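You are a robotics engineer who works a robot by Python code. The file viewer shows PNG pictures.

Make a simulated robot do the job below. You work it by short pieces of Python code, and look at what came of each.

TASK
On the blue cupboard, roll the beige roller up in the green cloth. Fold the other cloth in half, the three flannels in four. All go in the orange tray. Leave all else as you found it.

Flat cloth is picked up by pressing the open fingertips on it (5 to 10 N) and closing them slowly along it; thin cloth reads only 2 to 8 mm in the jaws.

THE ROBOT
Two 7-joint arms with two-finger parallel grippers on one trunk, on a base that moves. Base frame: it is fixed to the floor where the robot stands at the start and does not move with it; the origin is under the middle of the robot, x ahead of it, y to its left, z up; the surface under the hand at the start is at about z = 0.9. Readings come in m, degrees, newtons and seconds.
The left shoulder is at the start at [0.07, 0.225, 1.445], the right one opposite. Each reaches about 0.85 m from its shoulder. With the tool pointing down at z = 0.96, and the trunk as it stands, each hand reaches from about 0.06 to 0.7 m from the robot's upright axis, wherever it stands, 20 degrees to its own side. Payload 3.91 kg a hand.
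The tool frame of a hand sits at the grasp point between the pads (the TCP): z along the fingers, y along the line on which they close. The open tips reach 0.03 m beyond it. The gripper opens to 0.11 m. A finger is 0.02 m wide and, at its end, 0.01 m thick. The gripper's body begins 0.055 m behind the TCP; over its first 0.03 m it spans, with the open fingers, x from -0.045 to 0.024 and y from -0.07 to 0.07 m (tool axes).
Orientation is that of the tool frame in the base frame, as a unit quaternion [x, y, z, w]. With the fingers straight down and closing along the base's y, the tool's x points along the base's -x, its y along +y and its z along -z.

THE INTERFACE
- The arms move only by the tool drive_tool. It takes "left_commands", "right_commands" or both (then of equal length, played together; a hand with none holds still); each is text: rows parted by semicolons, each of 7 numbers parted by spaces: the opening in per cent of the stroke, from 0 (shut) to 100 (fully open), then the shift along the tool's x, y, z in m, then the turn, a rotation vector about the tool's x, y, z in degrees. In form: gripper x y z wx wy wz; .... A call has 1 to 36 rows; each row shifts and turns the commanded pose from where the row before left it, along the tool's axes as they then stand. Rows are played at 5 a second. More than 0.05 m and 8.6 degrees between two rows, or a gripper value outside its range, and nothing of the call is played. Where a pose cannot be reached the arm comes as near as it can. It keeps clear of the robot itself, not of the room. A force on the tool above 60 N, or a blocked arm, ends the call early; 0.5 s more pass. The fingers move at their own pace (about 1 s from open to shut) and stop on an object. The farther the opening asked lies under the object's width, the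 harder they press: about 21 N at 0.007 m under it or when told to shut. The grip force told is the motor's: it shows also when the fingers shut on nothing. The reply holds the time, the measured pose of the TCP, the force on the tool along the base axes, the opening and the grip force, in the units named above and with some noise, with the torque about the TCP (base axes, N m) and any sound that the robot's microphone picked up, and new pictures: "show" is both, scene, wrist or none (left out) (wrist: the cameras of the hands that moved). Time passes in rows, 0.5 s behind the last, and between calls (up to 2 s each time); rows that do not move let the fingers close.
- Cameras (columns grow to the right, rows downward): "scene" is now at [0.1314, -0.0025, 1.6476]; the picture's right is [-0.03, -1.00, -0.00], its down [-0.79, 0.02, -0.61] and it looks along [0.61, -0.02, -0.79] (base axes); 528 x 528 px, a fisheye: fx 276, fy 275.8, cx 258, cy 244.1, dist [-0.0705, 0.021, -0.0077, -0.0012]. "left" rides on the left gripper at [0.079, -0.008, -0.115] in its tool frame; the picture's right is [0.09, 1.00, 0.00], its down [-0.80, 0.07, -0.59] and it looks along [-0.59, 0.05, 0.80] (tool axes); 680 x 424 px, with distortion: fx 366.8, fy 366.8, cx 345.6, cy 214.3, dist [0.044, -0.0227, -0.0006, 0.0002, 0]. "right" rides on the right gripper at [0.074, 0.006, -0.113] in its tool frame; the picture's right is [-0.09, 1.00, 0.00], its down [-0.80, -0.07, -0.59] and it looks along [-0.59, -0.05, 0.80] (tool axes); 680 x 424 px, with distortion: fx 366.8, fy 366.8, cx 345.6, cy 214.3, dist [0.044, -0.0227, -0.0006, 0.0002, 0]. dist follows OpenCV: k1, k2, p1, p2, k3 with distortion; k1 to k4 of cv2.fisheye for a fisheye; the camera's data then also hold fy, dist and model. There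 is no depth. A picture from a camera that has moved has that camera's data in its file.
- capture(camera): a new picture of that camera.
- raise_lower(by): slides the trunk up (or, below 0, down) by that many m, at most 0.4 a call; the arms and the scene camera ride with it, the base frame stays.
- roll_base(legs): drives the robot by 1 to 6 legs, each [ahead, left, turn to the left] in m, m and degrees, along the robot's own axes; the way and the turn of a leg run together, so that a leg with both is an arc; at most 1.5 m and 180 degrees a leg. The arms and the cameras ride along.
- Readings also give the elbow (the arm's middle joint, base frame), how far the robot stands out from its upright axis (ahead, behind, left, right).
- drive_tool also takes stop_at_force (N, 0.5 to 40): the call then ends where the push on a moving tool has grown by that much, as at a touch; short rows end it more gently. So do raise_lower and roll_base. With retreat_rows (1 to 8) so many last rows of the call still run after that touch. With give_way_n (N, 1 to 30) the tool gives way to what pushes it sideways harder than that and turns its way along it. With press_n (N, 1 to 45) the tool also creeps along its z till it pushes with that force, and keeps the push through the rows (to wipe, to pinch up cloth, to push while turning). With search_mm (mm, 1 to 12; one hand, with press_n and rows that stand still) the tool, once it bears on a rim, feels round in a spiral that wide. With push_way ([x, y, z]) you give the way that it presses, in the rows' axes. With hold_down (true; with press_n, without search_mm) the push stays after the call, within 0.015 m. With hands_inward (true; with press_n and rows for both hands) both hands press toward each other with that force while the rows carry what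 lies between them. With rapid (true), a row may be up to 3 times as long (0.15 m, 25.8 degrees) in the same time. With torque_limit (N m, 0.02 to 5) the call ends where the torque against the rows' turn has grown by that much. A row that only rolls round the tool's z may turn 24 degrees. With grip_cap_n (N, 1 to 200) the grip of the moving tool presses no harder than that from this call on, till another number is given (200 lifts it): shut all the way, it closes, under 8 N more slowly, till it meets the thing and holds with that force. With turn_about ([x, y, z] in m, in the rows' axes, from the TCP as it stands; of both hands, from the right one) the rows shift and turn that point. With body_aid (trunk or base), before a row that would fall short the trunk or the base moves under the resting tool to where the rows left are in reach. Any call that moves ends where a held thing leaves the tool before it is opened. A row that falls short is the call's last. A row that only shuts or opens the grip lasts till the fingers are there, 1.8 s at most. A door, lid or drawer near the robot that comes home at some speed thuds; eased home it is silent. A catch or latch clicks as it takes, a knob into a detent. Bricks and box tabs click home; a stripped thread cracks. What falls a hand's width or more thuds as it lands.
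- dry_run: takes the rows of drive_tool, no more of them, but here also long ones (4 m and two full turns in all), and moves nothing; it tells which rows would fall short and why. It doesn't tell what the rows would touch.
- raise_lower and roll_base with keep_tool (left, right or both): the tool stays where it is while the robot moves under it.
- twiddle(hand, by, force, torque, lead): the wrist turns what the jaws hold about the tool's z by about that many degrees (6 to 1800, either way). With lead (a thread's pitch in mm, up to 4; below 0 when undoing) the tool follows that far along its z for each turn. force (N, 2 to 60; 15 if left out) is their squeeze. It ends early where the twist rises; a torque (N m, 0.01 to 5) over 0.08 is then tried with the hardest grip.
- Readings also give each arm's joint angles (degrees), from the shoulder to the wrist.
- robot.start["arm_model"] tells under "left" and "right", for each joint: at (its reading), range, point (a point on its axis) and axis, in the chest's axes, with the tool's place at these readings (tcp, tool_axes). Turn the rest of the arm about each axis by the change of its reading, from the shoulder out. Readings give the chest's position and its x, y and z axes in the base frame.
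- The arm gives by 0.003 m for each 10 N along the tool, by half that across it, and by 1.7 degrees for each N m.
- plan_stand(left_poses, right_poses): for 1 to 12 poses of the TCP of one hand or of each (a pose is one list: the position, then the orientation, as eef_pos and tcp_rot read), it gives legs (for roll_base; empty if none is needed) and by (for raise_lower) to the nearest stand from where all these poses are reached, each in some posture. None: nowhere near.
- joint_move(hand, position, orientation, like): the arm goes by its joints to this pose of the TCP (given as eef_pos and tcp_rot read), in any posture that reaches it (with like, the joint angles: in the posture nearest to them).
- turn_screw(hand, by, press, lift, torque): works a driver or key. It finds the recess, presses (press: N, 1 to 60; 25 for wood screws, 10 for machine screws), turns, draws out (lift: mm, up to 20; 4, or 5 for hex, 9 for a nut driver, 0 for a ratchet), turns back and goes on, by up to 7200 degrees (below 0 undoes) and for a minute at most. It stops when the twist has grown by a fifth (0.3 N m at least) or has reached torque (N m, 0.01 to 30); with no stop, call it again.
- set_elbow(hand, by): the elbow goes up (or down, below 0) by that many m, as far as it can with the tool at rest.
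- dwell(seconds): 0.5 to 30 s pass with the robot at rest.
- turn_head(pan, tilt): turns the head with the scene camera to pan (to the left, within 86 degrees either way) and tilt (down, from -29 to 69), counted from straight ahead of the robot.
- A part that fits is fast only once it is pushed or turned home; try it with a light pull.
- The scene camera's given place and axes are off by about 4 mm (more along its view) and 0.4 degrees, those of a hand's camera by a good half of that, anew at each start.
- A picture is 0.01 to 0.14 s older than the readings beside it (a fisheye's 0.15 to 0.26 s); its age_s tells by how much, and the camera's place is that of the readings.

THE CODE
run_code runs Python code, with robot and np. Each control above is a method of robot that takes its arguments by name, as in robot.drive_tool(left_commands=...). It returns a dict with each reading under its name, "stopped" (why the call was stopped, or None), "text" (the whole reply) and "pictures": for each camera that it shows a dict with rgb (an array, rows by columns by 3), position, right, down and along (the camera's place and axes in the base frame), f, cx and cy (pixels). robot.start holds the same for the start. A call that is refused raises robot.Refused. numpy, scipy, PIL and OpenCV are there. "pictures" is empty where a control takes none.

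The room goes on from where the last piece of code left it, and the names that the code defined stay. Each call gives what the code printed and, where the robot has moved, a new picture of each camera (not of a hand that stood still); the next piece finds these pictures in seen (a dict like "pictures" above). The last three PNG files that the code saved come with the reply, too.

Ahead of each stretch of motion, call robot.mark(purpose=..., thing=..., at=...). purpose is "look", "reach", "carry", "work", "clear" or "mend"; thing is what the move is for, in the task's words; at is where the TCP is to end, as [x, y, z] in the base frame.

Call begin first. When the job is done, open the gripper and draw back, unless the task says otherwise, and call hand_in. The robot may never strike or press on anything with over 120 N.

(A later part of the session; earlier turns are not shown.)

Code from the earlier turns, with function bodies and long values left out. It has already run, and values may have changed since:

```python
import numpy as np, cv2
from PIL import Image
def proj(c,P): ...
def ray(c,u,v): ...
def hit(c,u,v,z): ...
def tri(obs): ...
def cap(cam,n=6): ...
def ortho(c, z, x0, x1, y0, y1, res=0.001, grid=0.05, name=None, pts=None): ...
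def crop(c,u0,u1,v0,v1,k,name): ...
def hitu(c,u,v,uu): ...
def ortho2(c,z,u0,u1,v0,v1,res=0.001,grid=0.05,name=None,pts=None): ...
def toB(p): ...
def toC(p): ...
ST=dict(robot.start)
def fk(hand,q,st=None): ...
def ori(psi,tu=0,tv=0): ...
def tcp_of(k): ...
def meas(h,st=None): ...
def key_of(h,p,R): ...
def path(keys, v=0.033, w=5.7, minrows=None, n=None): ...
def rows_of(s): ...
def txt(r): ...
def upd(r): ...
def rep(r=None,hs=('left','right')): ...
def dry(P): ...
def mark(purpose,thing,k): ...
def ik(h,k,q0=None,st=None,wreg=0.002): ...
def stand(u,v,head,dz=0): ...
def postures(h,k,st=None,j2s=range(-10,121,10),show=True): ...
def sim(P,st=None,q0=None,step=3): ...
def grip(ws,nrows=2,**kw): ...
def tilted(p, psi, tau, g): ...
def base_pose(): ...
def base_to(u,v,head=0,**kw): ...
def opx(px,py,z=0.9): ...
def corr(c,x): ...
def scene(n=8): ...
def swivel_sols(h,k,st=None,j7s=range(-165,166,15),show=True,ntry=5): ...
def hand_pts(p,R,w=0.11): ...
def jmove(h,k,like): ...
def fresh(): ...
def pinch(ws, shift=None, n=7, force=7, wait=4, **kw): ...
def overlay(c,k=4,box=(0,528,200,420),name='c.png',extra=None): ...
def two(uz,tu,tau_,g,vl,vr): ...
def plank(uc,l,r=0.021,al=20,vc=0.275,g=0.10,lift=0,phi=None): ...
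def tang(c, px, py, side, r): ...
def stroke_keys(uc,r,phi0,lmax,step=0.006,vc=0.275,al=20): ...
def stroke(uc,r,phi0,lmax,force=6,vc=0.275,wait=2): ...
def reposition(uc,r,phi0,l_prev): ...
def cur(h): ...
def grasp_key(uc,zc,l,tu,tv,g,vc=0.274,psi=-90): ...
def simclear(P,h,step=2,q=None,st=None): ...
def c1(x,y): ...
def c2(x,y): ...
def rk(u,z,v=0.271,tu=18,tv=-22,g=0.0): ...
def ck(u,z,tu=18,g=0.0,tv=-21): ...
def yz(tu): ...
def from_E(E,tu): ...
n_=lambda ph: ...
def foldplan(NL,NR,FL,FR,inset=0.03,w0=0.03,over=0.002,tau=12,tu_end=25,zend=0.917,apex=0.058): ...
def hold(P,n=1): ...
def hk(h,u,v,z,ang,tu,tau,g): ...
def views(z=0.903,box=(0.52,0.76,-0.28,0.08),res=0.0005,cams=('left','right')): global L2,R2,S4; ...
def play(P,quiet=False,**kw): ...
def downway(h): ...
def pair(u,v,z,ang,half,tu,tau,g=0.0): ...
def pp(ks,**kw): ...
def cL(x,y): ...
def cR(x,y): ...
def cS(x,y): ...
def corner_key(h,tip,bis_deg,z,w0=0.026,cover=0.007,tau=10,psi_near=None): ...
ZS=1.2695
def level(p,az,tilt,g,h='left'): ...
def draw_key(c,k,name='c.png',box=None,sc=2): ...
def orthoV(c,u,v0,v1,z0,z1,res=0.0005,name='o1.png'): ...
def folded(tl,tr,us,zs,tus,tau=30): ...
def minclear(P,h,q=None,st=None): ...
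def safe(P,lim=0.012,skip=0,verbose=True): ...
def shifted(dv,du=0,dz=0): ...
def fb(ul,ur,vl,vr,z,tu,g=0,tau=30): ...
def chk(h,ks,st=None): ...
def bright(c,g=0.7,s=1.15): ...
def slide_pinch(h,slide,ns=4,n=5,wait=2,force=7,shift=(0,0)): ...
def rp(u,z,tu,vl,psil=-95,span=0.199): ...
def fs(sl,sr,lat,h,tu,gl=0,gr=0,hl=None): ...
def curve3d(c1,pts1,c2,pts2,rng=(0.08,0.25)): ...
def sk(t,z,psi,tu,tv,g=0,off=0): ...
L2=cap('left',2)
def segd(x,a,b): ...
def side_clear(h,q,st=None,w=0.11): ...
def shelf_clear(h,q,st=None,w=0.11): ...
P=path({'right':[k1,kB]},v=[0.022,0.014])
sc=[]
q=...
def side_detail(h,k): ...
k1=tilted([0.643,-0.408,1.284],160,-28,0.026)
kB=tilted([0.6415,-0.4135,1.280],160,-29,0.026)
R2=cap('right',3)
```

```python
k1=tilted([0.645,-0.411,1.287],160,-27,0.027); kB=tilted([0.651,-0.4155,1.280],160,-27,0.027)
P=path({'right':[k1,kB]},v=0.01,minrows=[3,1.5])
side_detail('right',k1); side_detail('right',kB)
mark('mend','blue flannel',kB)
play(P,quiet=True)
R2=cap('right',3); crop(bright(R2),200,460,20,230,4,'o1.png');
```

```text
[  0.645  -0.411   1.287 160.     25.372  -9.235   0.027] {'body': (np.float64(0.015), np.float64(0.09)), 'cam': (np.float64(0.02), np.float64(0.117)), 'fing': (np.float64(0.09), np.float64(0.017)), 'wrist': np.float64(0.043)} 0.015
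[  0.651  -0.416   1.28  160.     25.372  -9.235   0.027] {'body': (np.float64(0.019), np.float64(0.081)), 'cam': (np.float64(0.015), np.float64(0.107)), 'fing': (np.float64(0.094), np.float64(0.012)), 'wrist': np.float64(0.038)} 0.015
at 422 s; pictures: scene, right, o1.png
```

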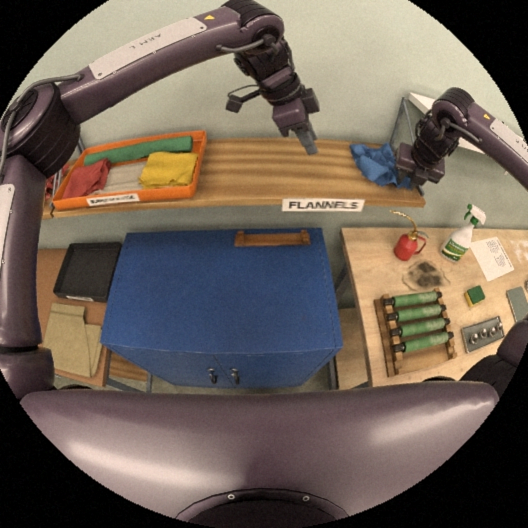

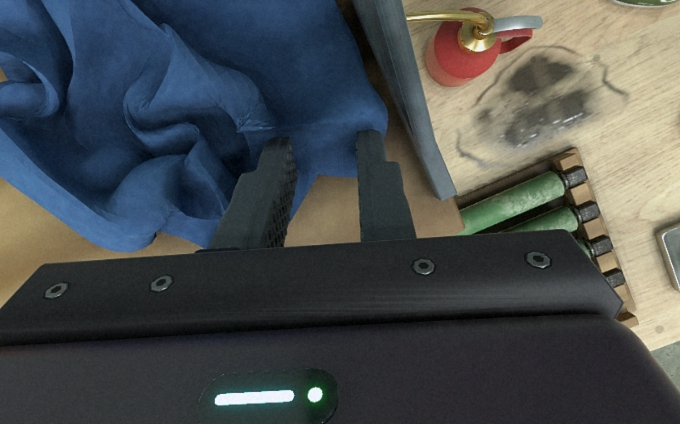

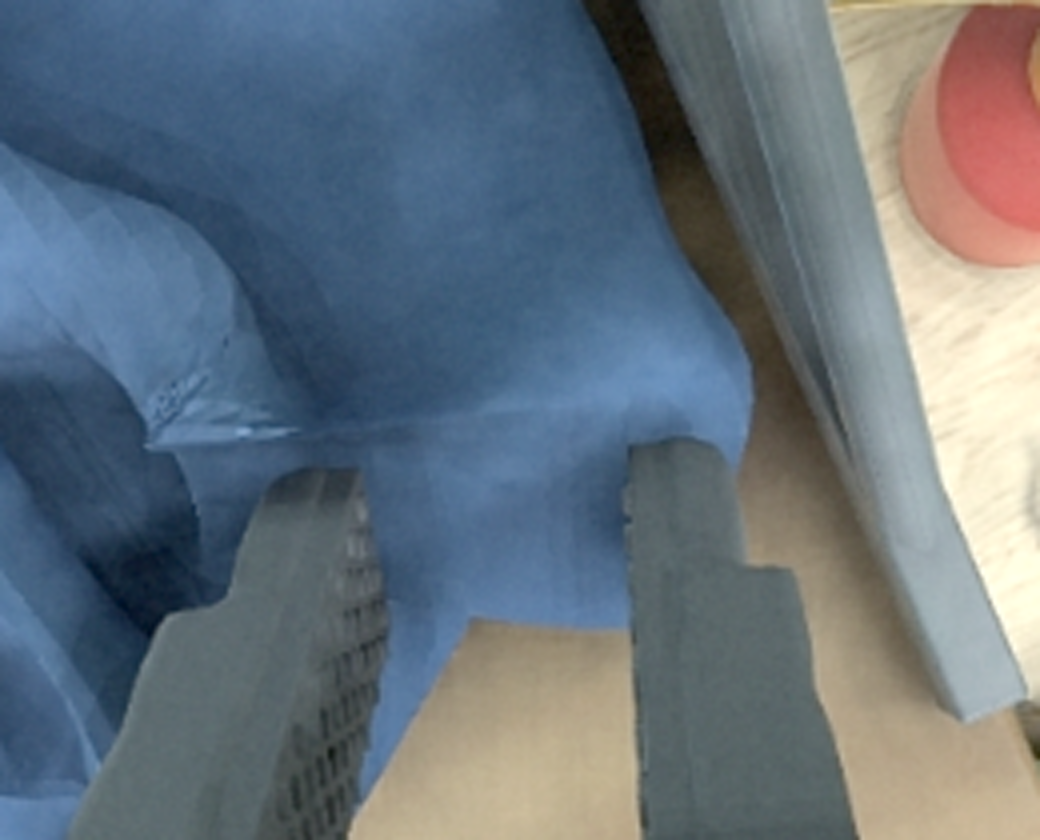

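```python
k=cur('right'); s=[k.copy() for _ in range(3)]
for i in range(1,5):
    kk=k.copy(); kk[:2]+=np.array([-0.026,0.002])*i/4; s.append(kk)
mark('work','blue flannel',s[-1])
r=play({'right':np.array(s)},press_n=6,push_way=downway('right'))
R2=cap('right',3); crop(bright(R2),200,460,20,230,4,'o1.png');
```

```text
right tip [  0.6257  -0.4168   1.2756 159.5587  25.6246  -9.547 ] w 0.0267 gf 0.2 F [ 4.8 -1.2  5. ] q [132.8, 60.3, -126.9, 103.1, -72.6, -4.0, -30.9] elb [ 0.253 -0.523  1.548]
t 424.0 stopped: None
  > right joints allow a turn about the tool's z of: [200.0, -140.0]
  > stops so far: 2, the hardest at 84 N
at 424 s; pictures: scene, right, o1.png
```

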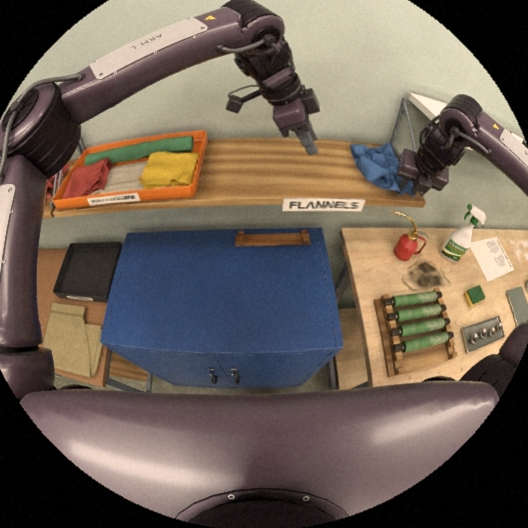

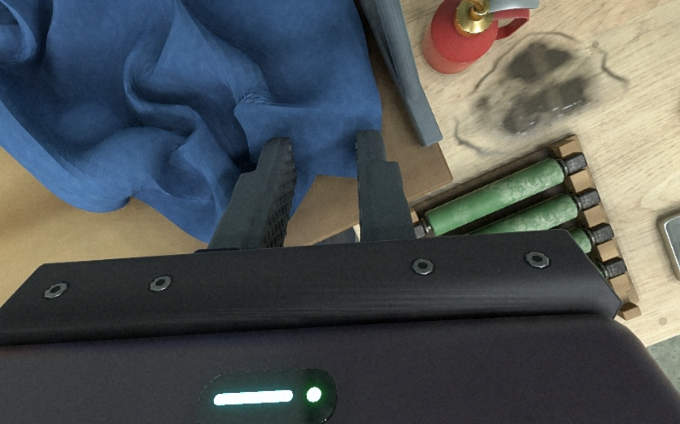

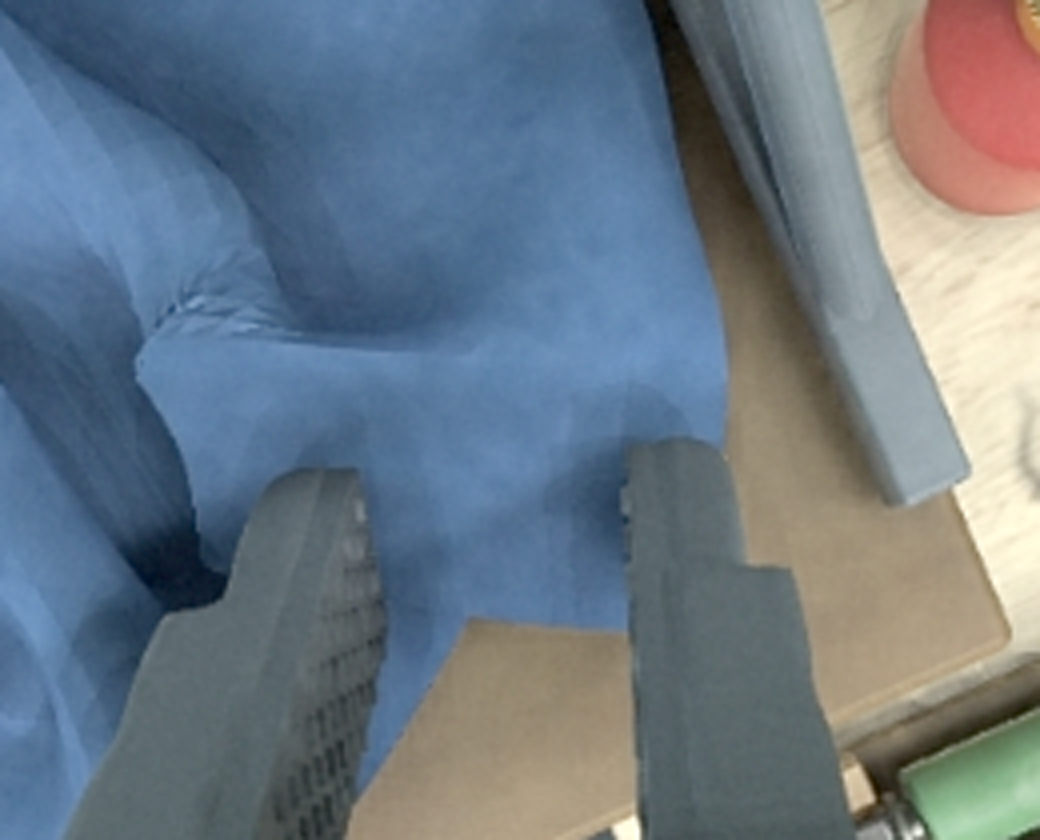

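```python
print(cur('right'),cur('left'))
```

```text
[  0.6257  -0.4168   1.2722 159.5587  25.6246  -9.547    0.027 ] [   0.6388   -0.1665    1.3667 -100.1451    7.9982  -28.1343    0.028 ]
at 424 s; pictures: none, as the robot has not moved
```

```python
views(z=1.273,box=(0.57,0.85,-0.48,-0.20),res=0.0005)
Image.fromarray(cv2.resize(bright(R2)['rgb'],None,fx=2,fy=2,interpolation=cv2.INTER_CUBIC)).save('r.png')
Image.fromarray(cv2.resize(bright(L2)['rgb'],None,fx=2,fy=2,interpolation=cv2.INTER_CUBIC)).save('l.png')
```

```text
at 424 s; pictures: o1.png, r.png, l.png
```

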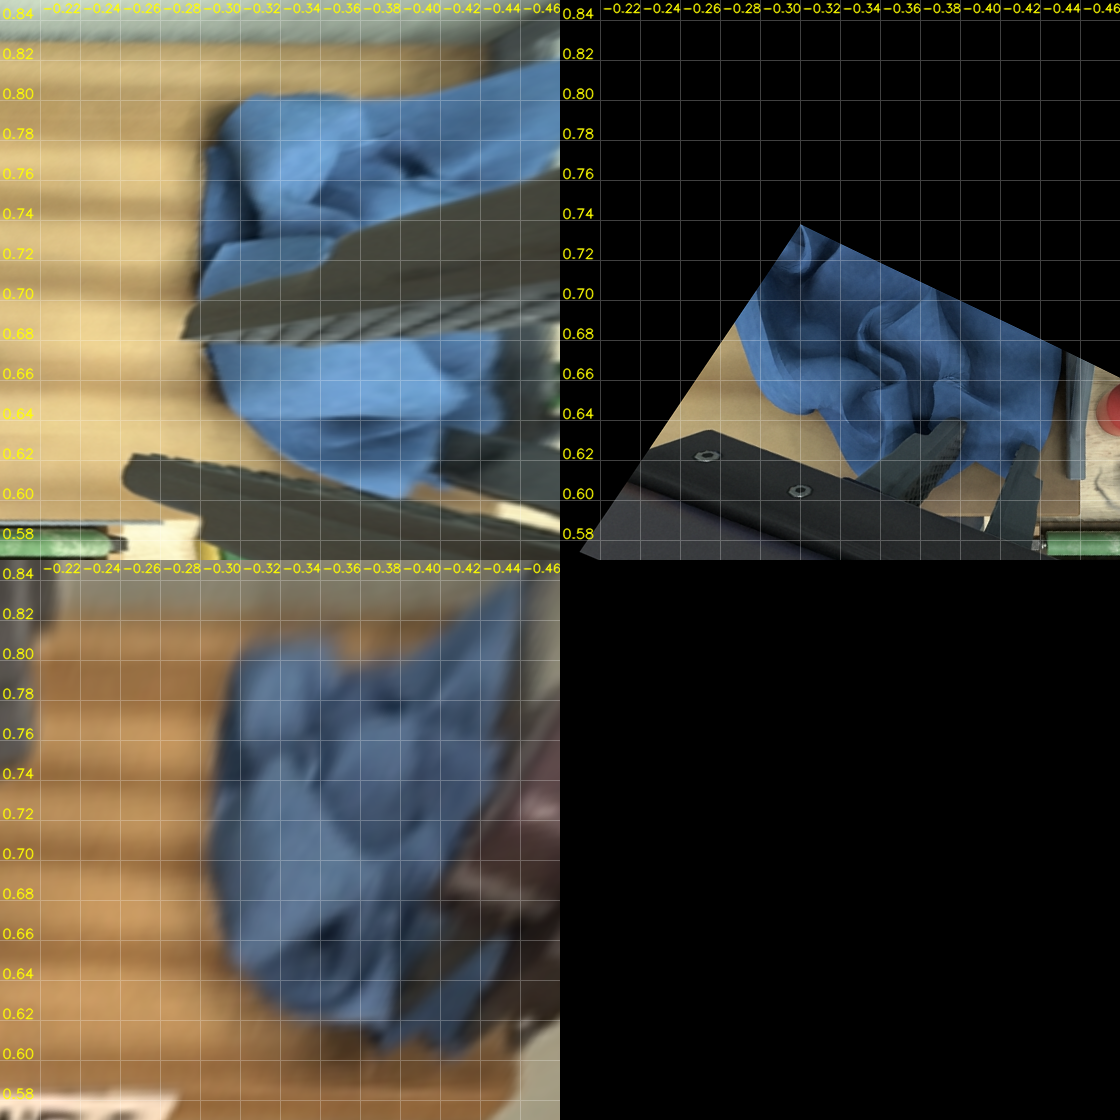

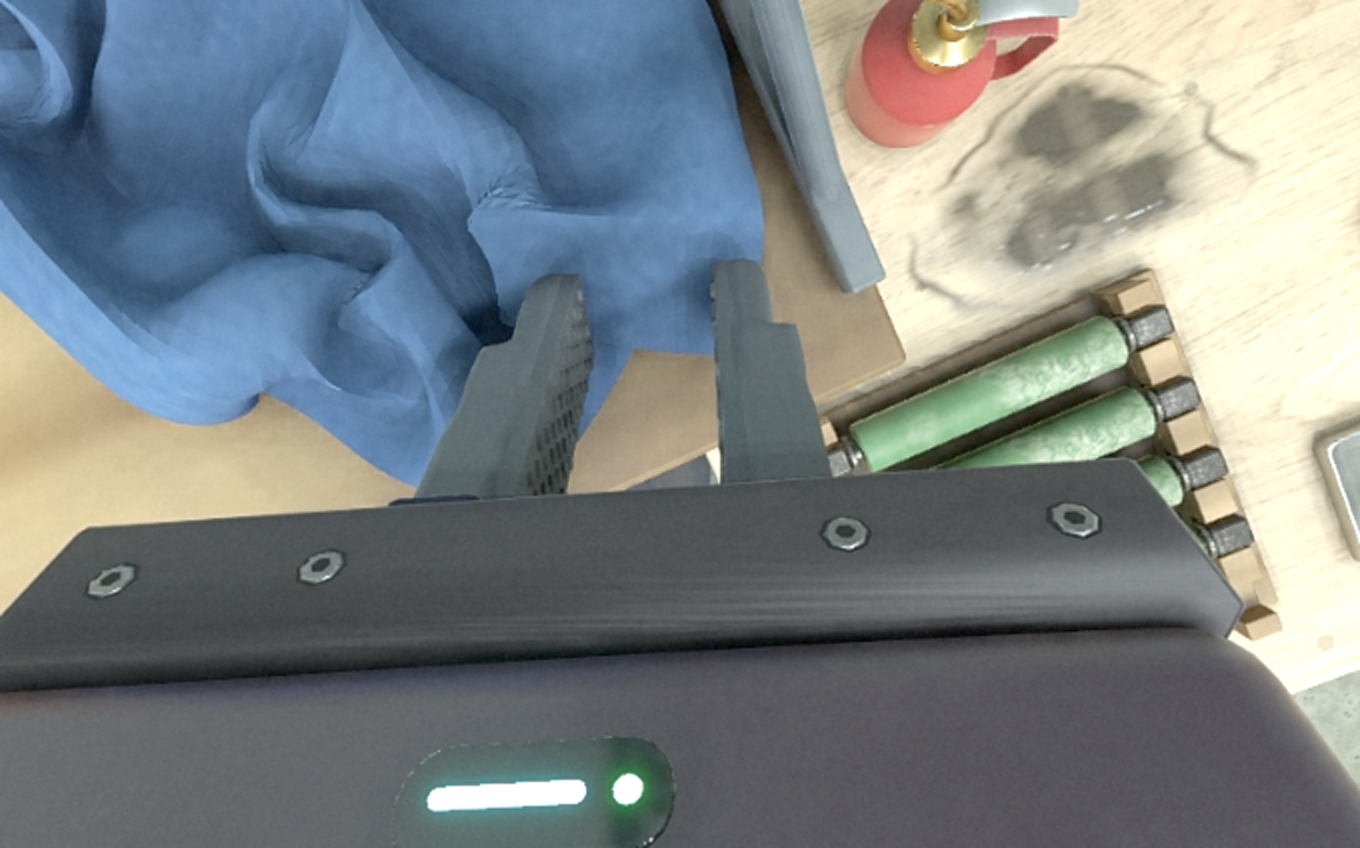

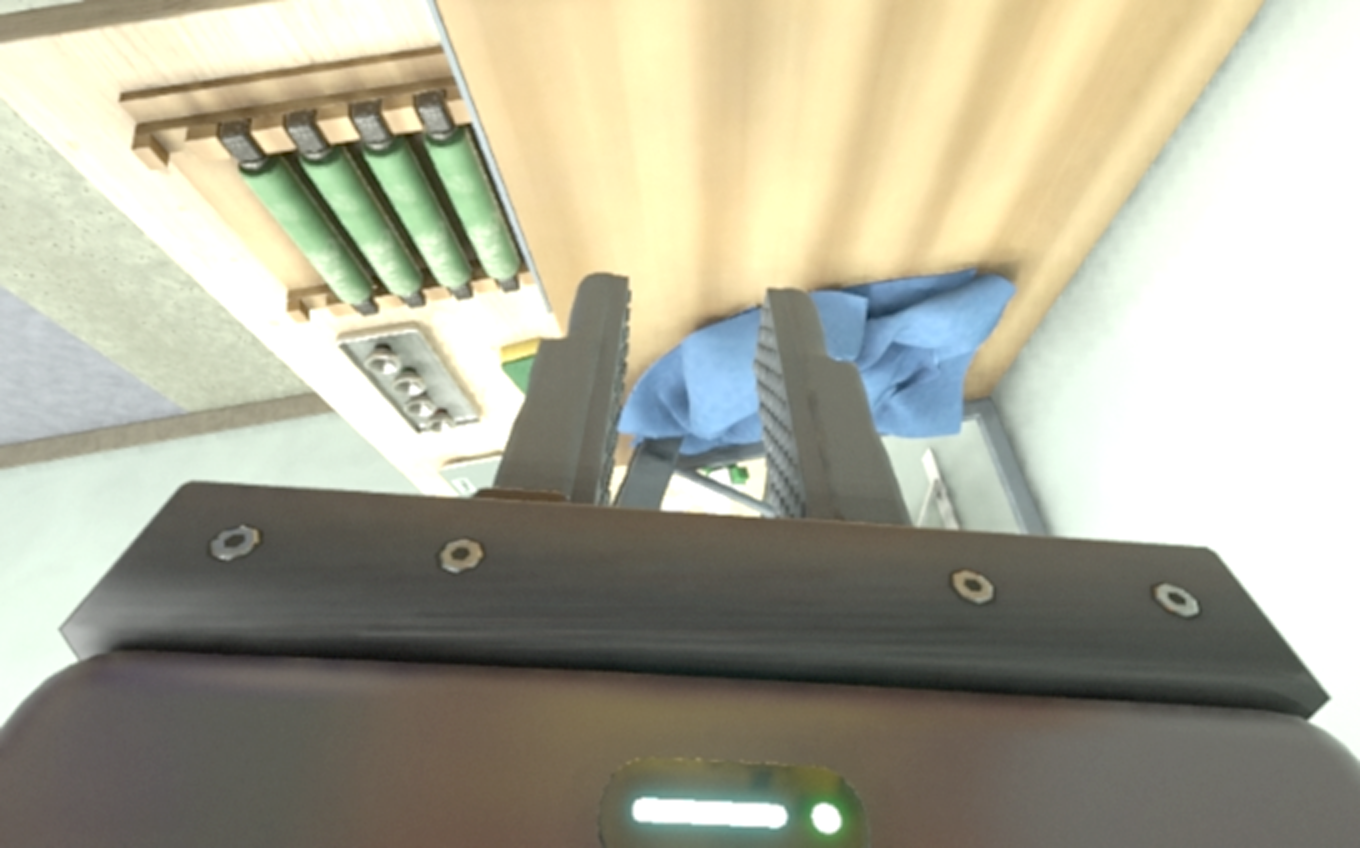

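```python
k=cur('right'); print(toC(np.array(ST['right_eef_pos'])) if 'right_eef_pos' in ST else list(ST.keys()))
k1=tilted([0.6325,-0.4177,1.281],160,-27,0.0267)
k2=tilted([0.6325,-0.4177,1.2765],160,-27,0.0267)
side_detail('right',k); side_detail('right',k1); side_detail('right',k2)
draw_key(bright(R2),k2,'c.png',box=(200,450,60,260),sc=4)
```

```text
[ 0.6128 -0.412   1.3022]
[  0.626  -0.417   1.272 159.559  25.625  -9.547   0.027] {'body': (np.float64(0.033), np.float64(0.091)), 'cam': (np.float64(0.014), np.float64(0.117)), 'fing': (np.float64(0.101), np.float64(0.014)), 'wrist': np.float64(0.044)} 0.014
[  0.632  -0.418   1.281 160.     25.372  -9.235   0.027] {'body': (np.float64(0.021), np.float64(0.093)), 'cam': (np.float64(0.013), np.float64(0.119)), 'fing': (np.float64(0.093), np.float64(0.012)), 'wrist': np.float64(0.039)} 0.013
[  0.632  -0.418   1.276 160.     25.372  -9.235   0.027] {'body': (np.float64(0.025), np.float64(0.09)), 'cam': (np.float64(0.013), np.float64(0.115)), 'fing': (np.float64(0.097), np.float64(0.01)), 'wrist': np.float64(0.039)} 0.013
at 424 s; pictures: c.png
```

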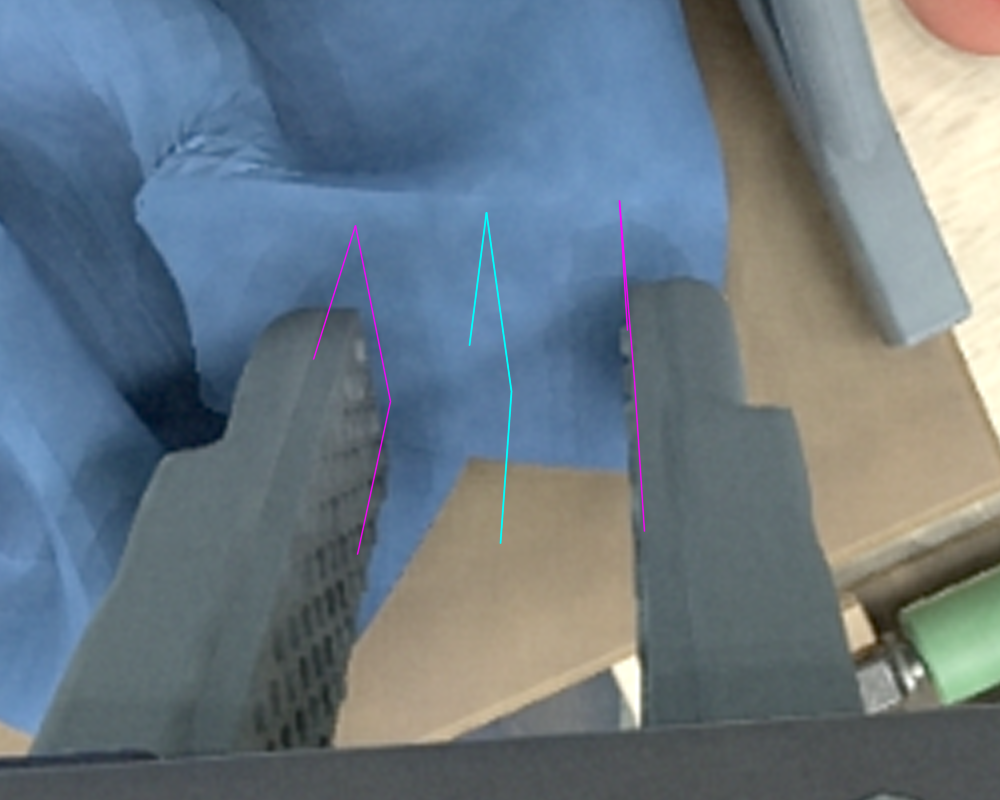

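```python
R3=cap('right',10)
im=R3['rgb'][70:250,190:400].astype(float)
g=im[...,2]
lo,hi=np.percentile(g,3),np.percentile(g,92)
e=np.clip((im-lo*0.6)/(hi-lo*0.6),0,1)*255
Image.fromarray(cv2.resize(e.astype(np.uint8),None,fx=6,fy=6,interpolation=cv2.INTER_CUBIC)).save('c.png')
cl=cv2.createCLAHE(6,(4,4)).apply(R3['rgb'][70:250,190:400,2])
Image.fromarray(cv2.resize(cl,None,fx=6,fy=6,interpolation=cv2.INTER_CUBIC)).save('d.png')
```

```text
at 424 s; pictures: c.png, d.png
```

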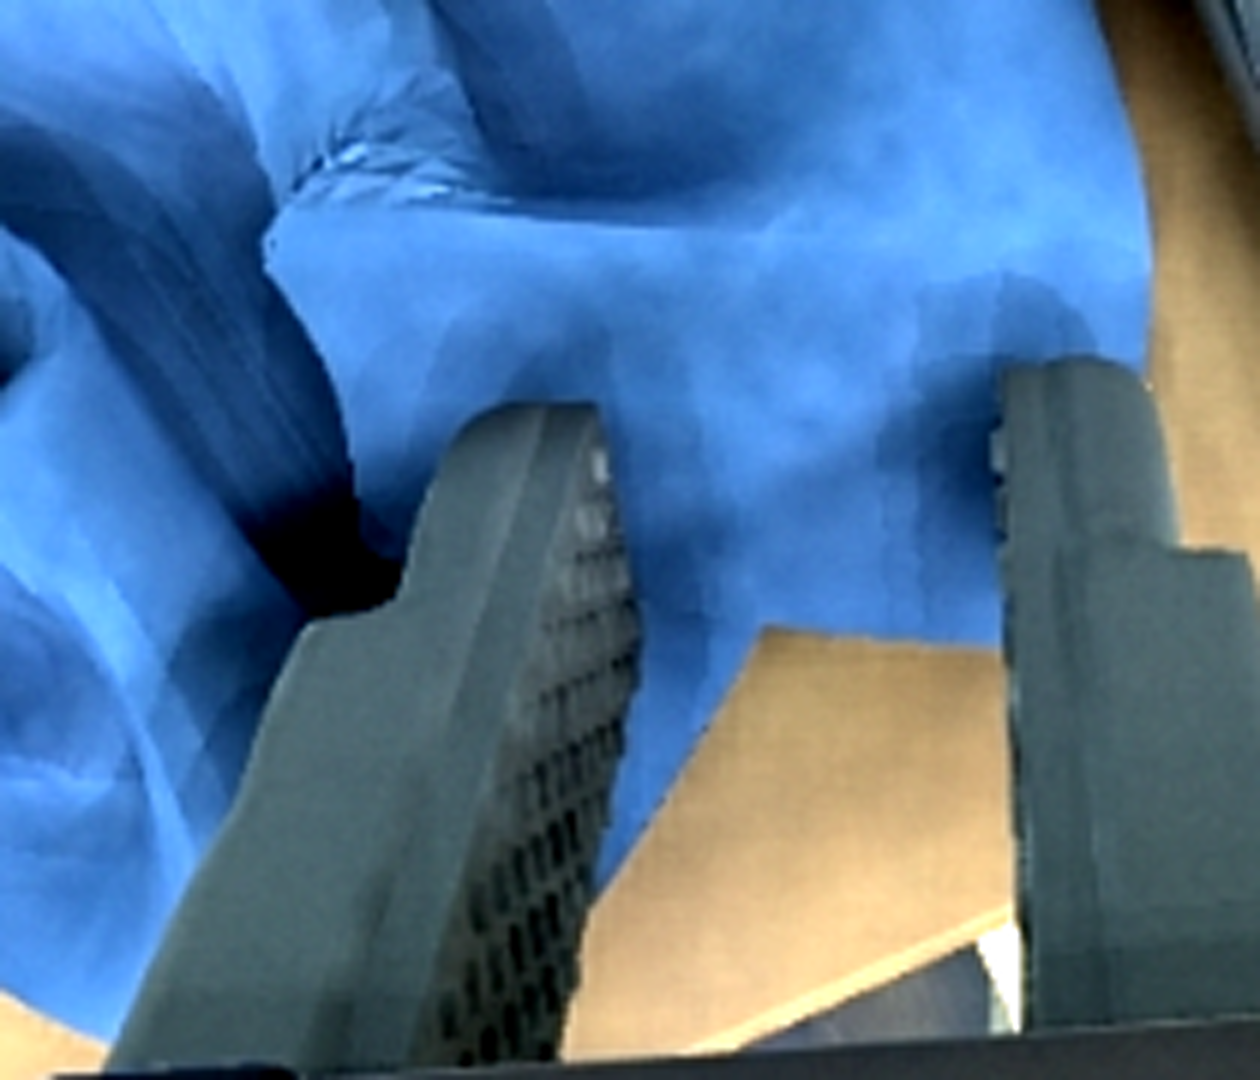

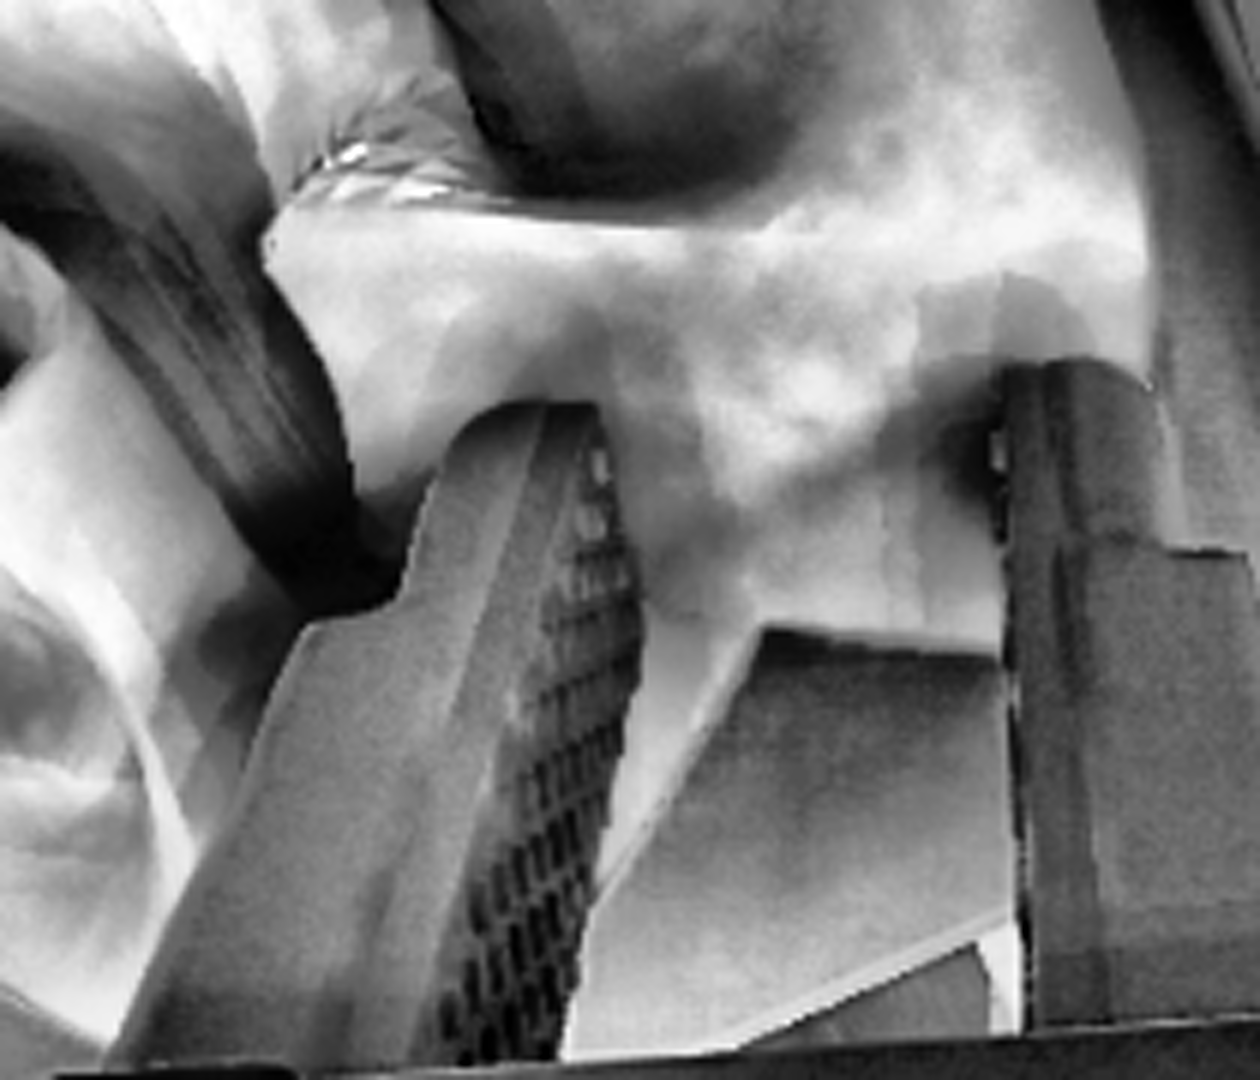

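```python
ka=tilted([0.627,-0.4168,1.2805],160,-27,0.0267)
k1=tilted([0.6325,-0.4175,1.281],160,-27,0.0267)
k2=tilted([0.633,-0.4175,1.2785],160,-27,0.0267)
P=path({'right':[ka,k1,k2]})
mark('reach','blue flannel',k2)
if safe(P,lim=0.004):
    r=play(P)
    R3=cap('right',3); crop(bright(R3),190,400,70,250,5,'c.png')
```

```text
right min clearance 0.005 at 0/7 ikerr 0.00 qend [ 132.   58. -127.  100.  -72.   -2.  -32.]
3 rows: every row is in reach
right tip [  0.6307  -0.4183   1.2756 160.182   24.1776  -9.1569] w 0.0265 gf 0.1 F [ 2.7 -1.6 -5. ] q [132.0, 58.7, -126.5, 100.4, -73.1, -2.0, -32.3] elb [ 0.26  -0.519  1.551]
t 425.6 stopped: None
  > right joints allow a turn about the tool's z of: [210.0, -140.0]
  > stops so far: 2, the hardest at 84 N
at 426 s; pictures: scene, right, c.png
```

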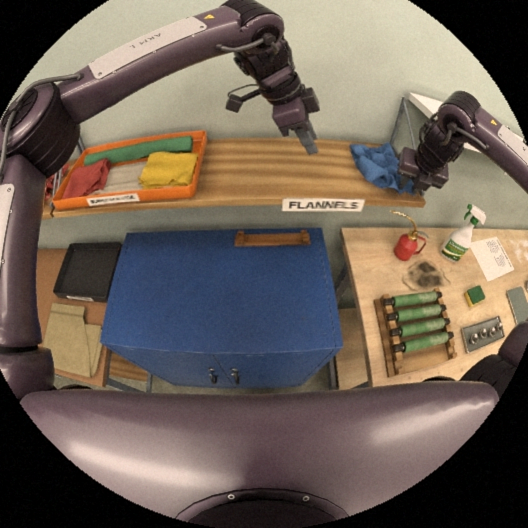

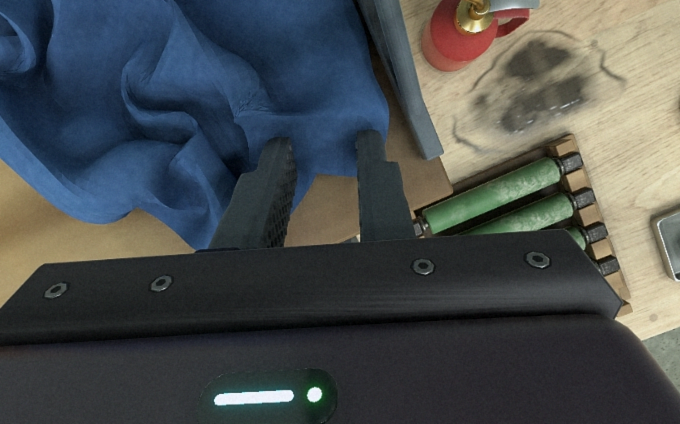

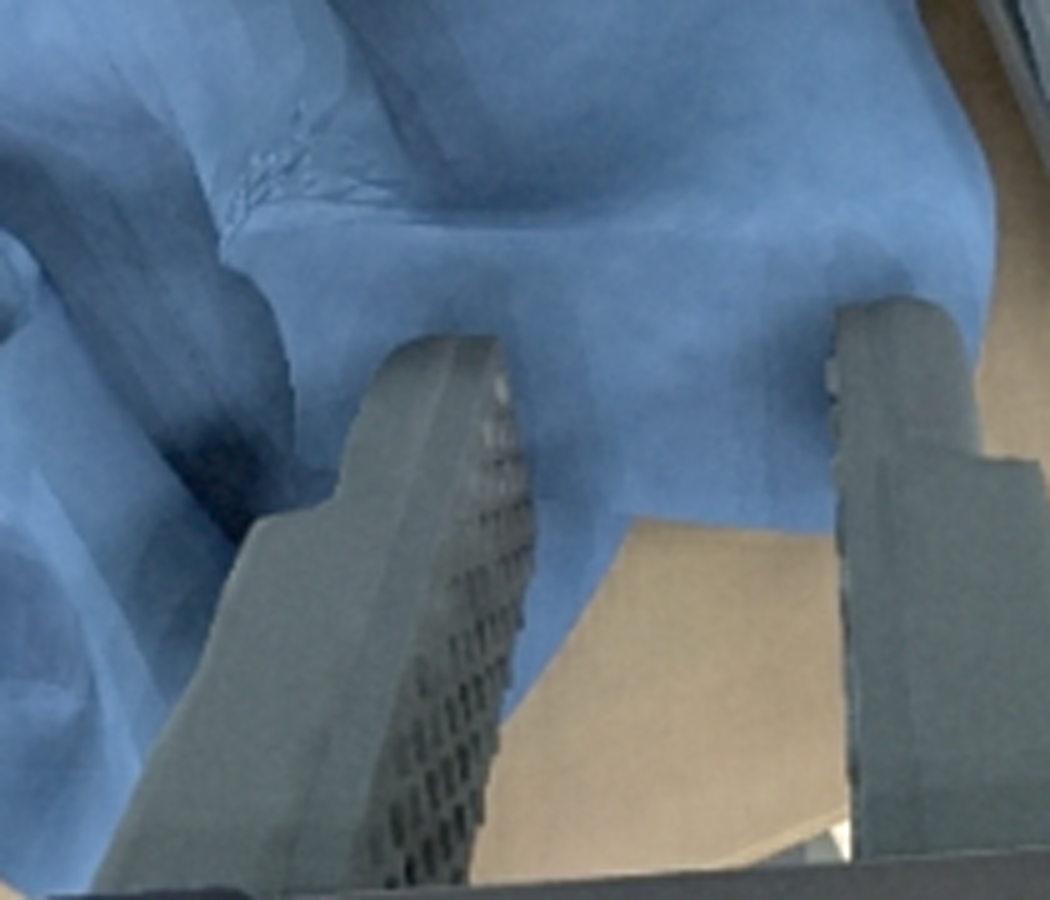

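```python
rr=robot.capture(camera='scene'); print(rr['text'][:1800])
S=scene(); crop(bright(S),340,528,70,230,6,'c.png')
L3=cap('left',3); crop(bright(L3),280,560,150,300,4,'d.png')
```

```text
taken
at 426 s; pictures: c.png, d.png
```

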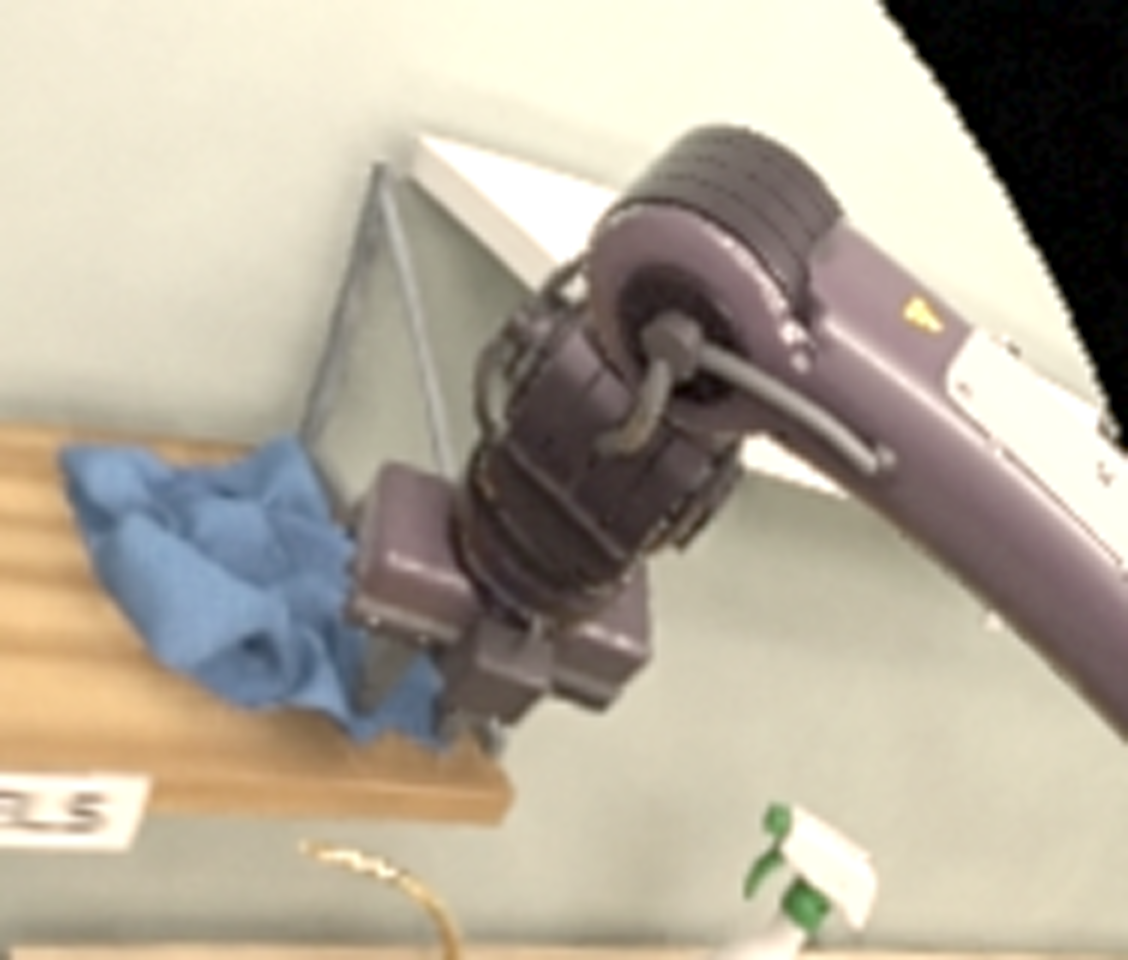

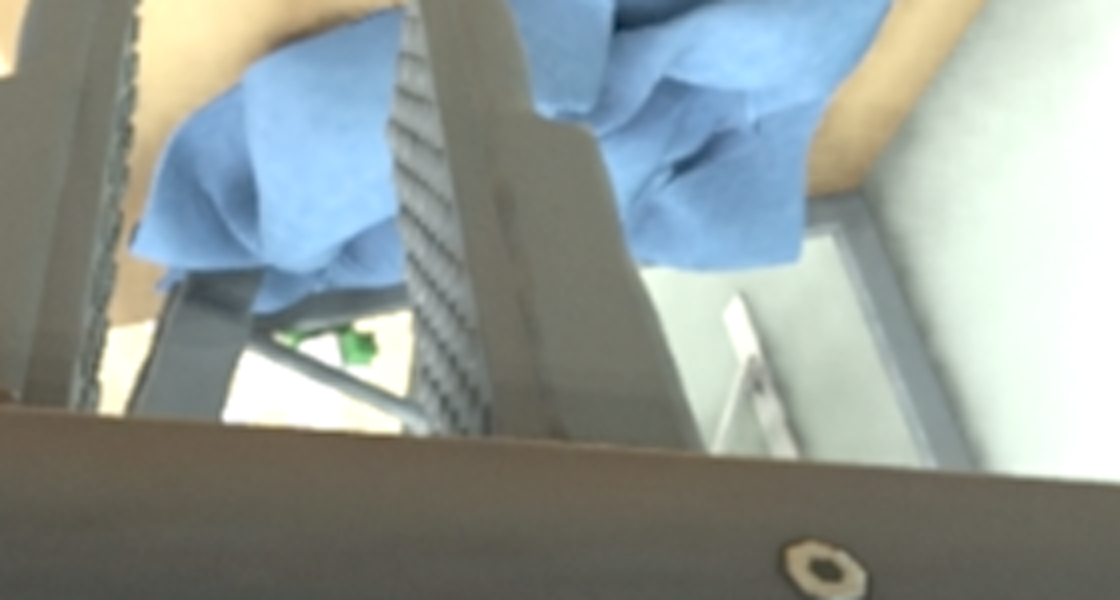

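```python
k=cur('right'); print(k)
ka=tilted([0.630,-0.4172,1.285],160,-27,0.0267)
k1=tilted([0.6375,-0.4168,1.286],160,-27,0.0267)
k2=tilted([0.639,-0.4168,1.2805],160,-27,0.0267)
for kk in(ka,k1,k2): side_detail('right',kk)
P=path({'right':[ka,k1,k2]},minrows=1.0)
mark('mend','blue flannel',k2)
if safe(P,lim=0.004):
    r=play(P,stop_at_force=12)
    R3=cap('right',3); crop(bright(R3),190,400,70,250,5,'c.png')
```

```text
[  0.6307  -0.4183   1.2756 160.182   24.1776  -9.1569   0.0267]
[  0.63   -0.417   1.285 160.     25.372  -9.235   0.027] {'body': (np.float64(0.02), np.float64(0.097)), 'cam': (np.float64(0.014), np.float64(0.123)), 'fing': (np.float64(0.089), np.float64(0.015)), 'wrist': np.float64(0.041)} 0.014
[  0.638  -0.417   1.286 160.     25.372  -9.235   0.027] {'body': (np.float64(0.015), np.float64(0.094)), 'cam': (np.float64(0.014), np.float64(0.12)), 'fing': (np.float64(0.088), np.float64(0.013)), 'wrist': np.float64(0.039)} 0.014
[  0.639  -0.417   1.28  160.     25.372  -9.235   0.027] {'body': (np.float64(0.019), np.float64(0.089)), 'cam': (np.float64(0.014), np.float64(0.115)), 'fing': (np.float64(0.093), np.float64(0.011)), 'wrist': np.float64(0.039)} 0.014
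right min clearance 0.008 at 0/7 ikerr 0.00 qend [ 131.   57. -126.   98.  -72.   -2.  -33.]
3 rows: every row is in reach
right tip [  0.6388  -0.4169   1.2796 160.1573  25.3937  -9.106 ] w 0.0265 gf 0.1 F [-0.9  0.  -0.5] q [131.5, 58.3, -125.8, 99.7, -72.3, -2.6, -32.3] elb [ 0.262 -0.517  1.551]
t 427.1 stopped: None
  > right joints allow a turn about the tool's z of: [210.0, -140.0]
  > stops so far: 2, the hardest at 84 N
at 427 s; pictures: scene, right, c.png
```

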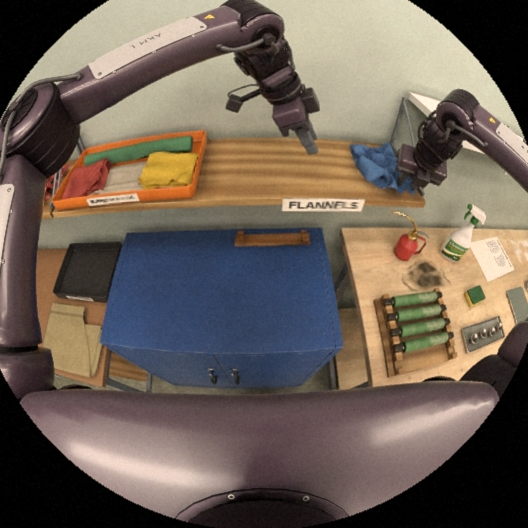

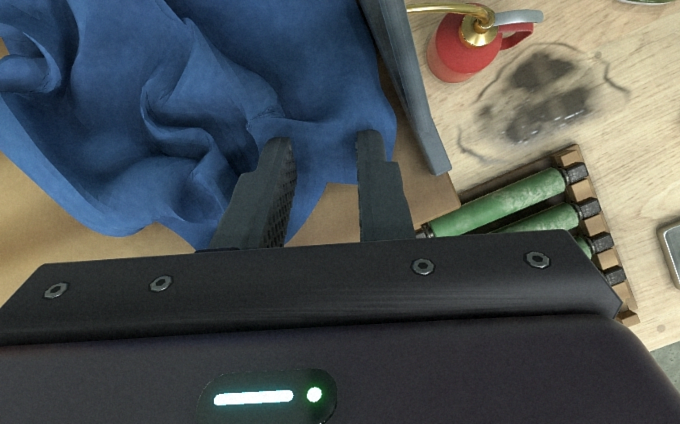

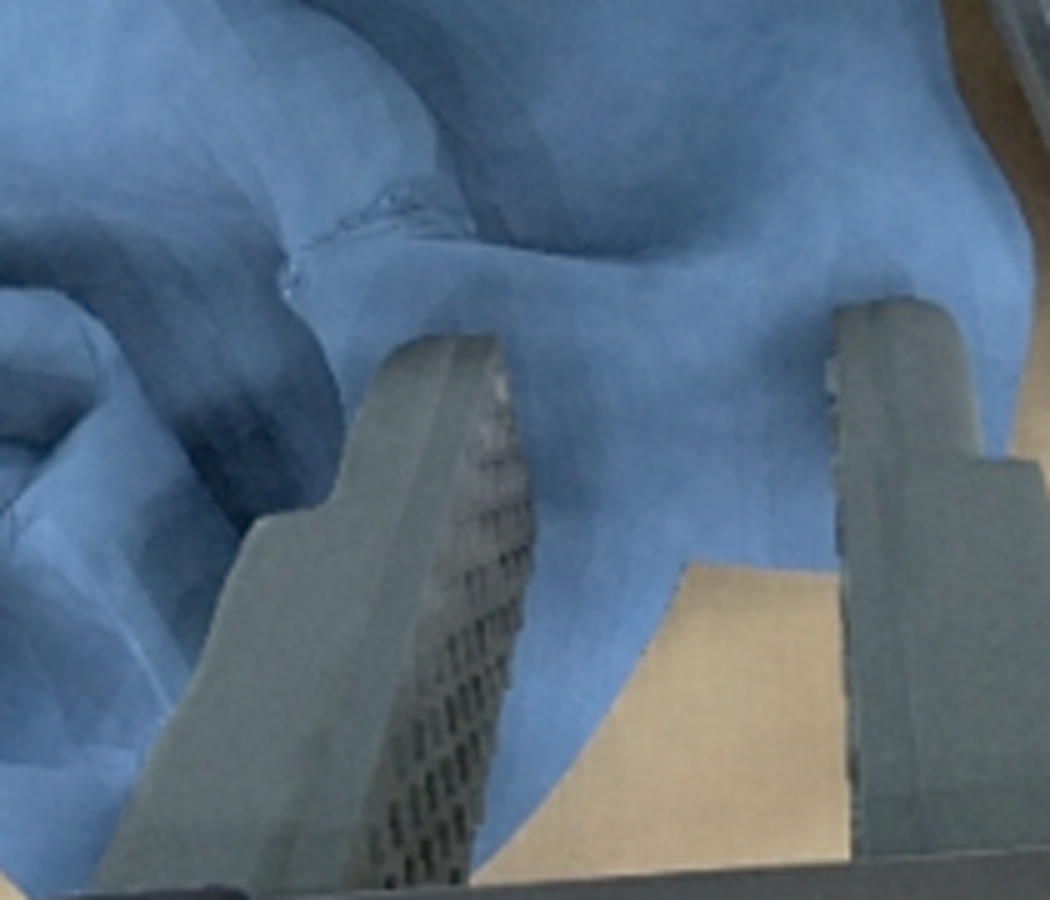

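```python
k=cur('right'); k[2]=1.2756
draw_key(bright(R3),k,'c.png',box=(190,400,70,250),sc=5)
for px in[(327.5,183),(357,184.5),(392,160),(396,120),(285,244)]:
    print(px,toC(hit(R3,*px,1.271)).round(4))
p,R=tcp_of(k)
for s in(-1,1): print((p+R@np.array([-0.01,s*0.0133,0.03])).round(4),(p+R@np.array([0.01,s*0.0133,0.03])).round(4))
```

```text
(327.5, 183) [ 0.6269 -0.4095  1.271 ]
(357, 184.5) [ 0.6208 -0.4214  1.271 ]
(392, 160) [ 0.6243 -0.4401  1.271 ]
(396, 120) [ 0.6394 -0.4485  1.271 ]
(285, 244) [ 0.6092 -0.3792  1.271 ]
[ 0.6349 -0.4013  1.2711] [ 0.6516 -0.4074  1.2801]
[ 0.6259 -0.4263  1.2711] [ 0.6426 -0.4324  1.2801]
at 427 s; pictures: c.png
```

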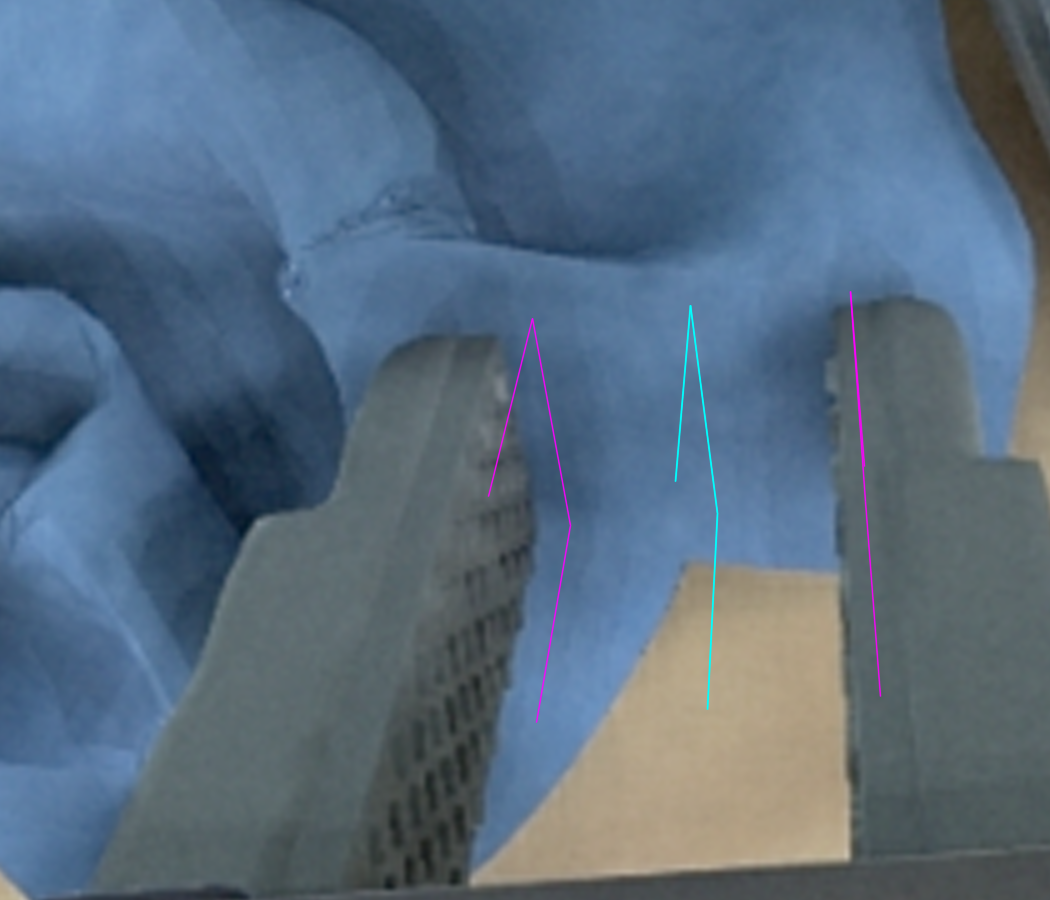

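```python
k=cur('right'); k1=k.copy(); k1[:2]+=[0.003,-0.001]
s=[k,k1,k1,k1]
for i in range(1,6):
    kk=k1.copy(); kk[6]=k[6]*(1-i/5); s.append(kk)
s+=[s[-1]]*2
mark('reach','blue flannel',k1)
r=play({'right':np.array(s)},press_n=7,push_way=downway('right'))
R3=cap('right',3); crop(bright(R3),190,400,70,250,5,'c.png')
```

```text
right tip [  0.6421  -0.4176   1.2766 160.0401  25.3536  -9.2431] w 0.0 gf 16.7 F [-1.4  0.2  6.5] q [130.5, 57.9, -125.7, 98.8, -71.8, -2.7, -32.7] elb [ 0.265 -0.516  1.55 ]
t 430.9 stopped: None
  > right joints allow a turn about the tool's z of: [210.0, -140.0]
  > stops so far: 2, the hardest at 84 N
at 431 s; pictures: scene, right, c.png
```

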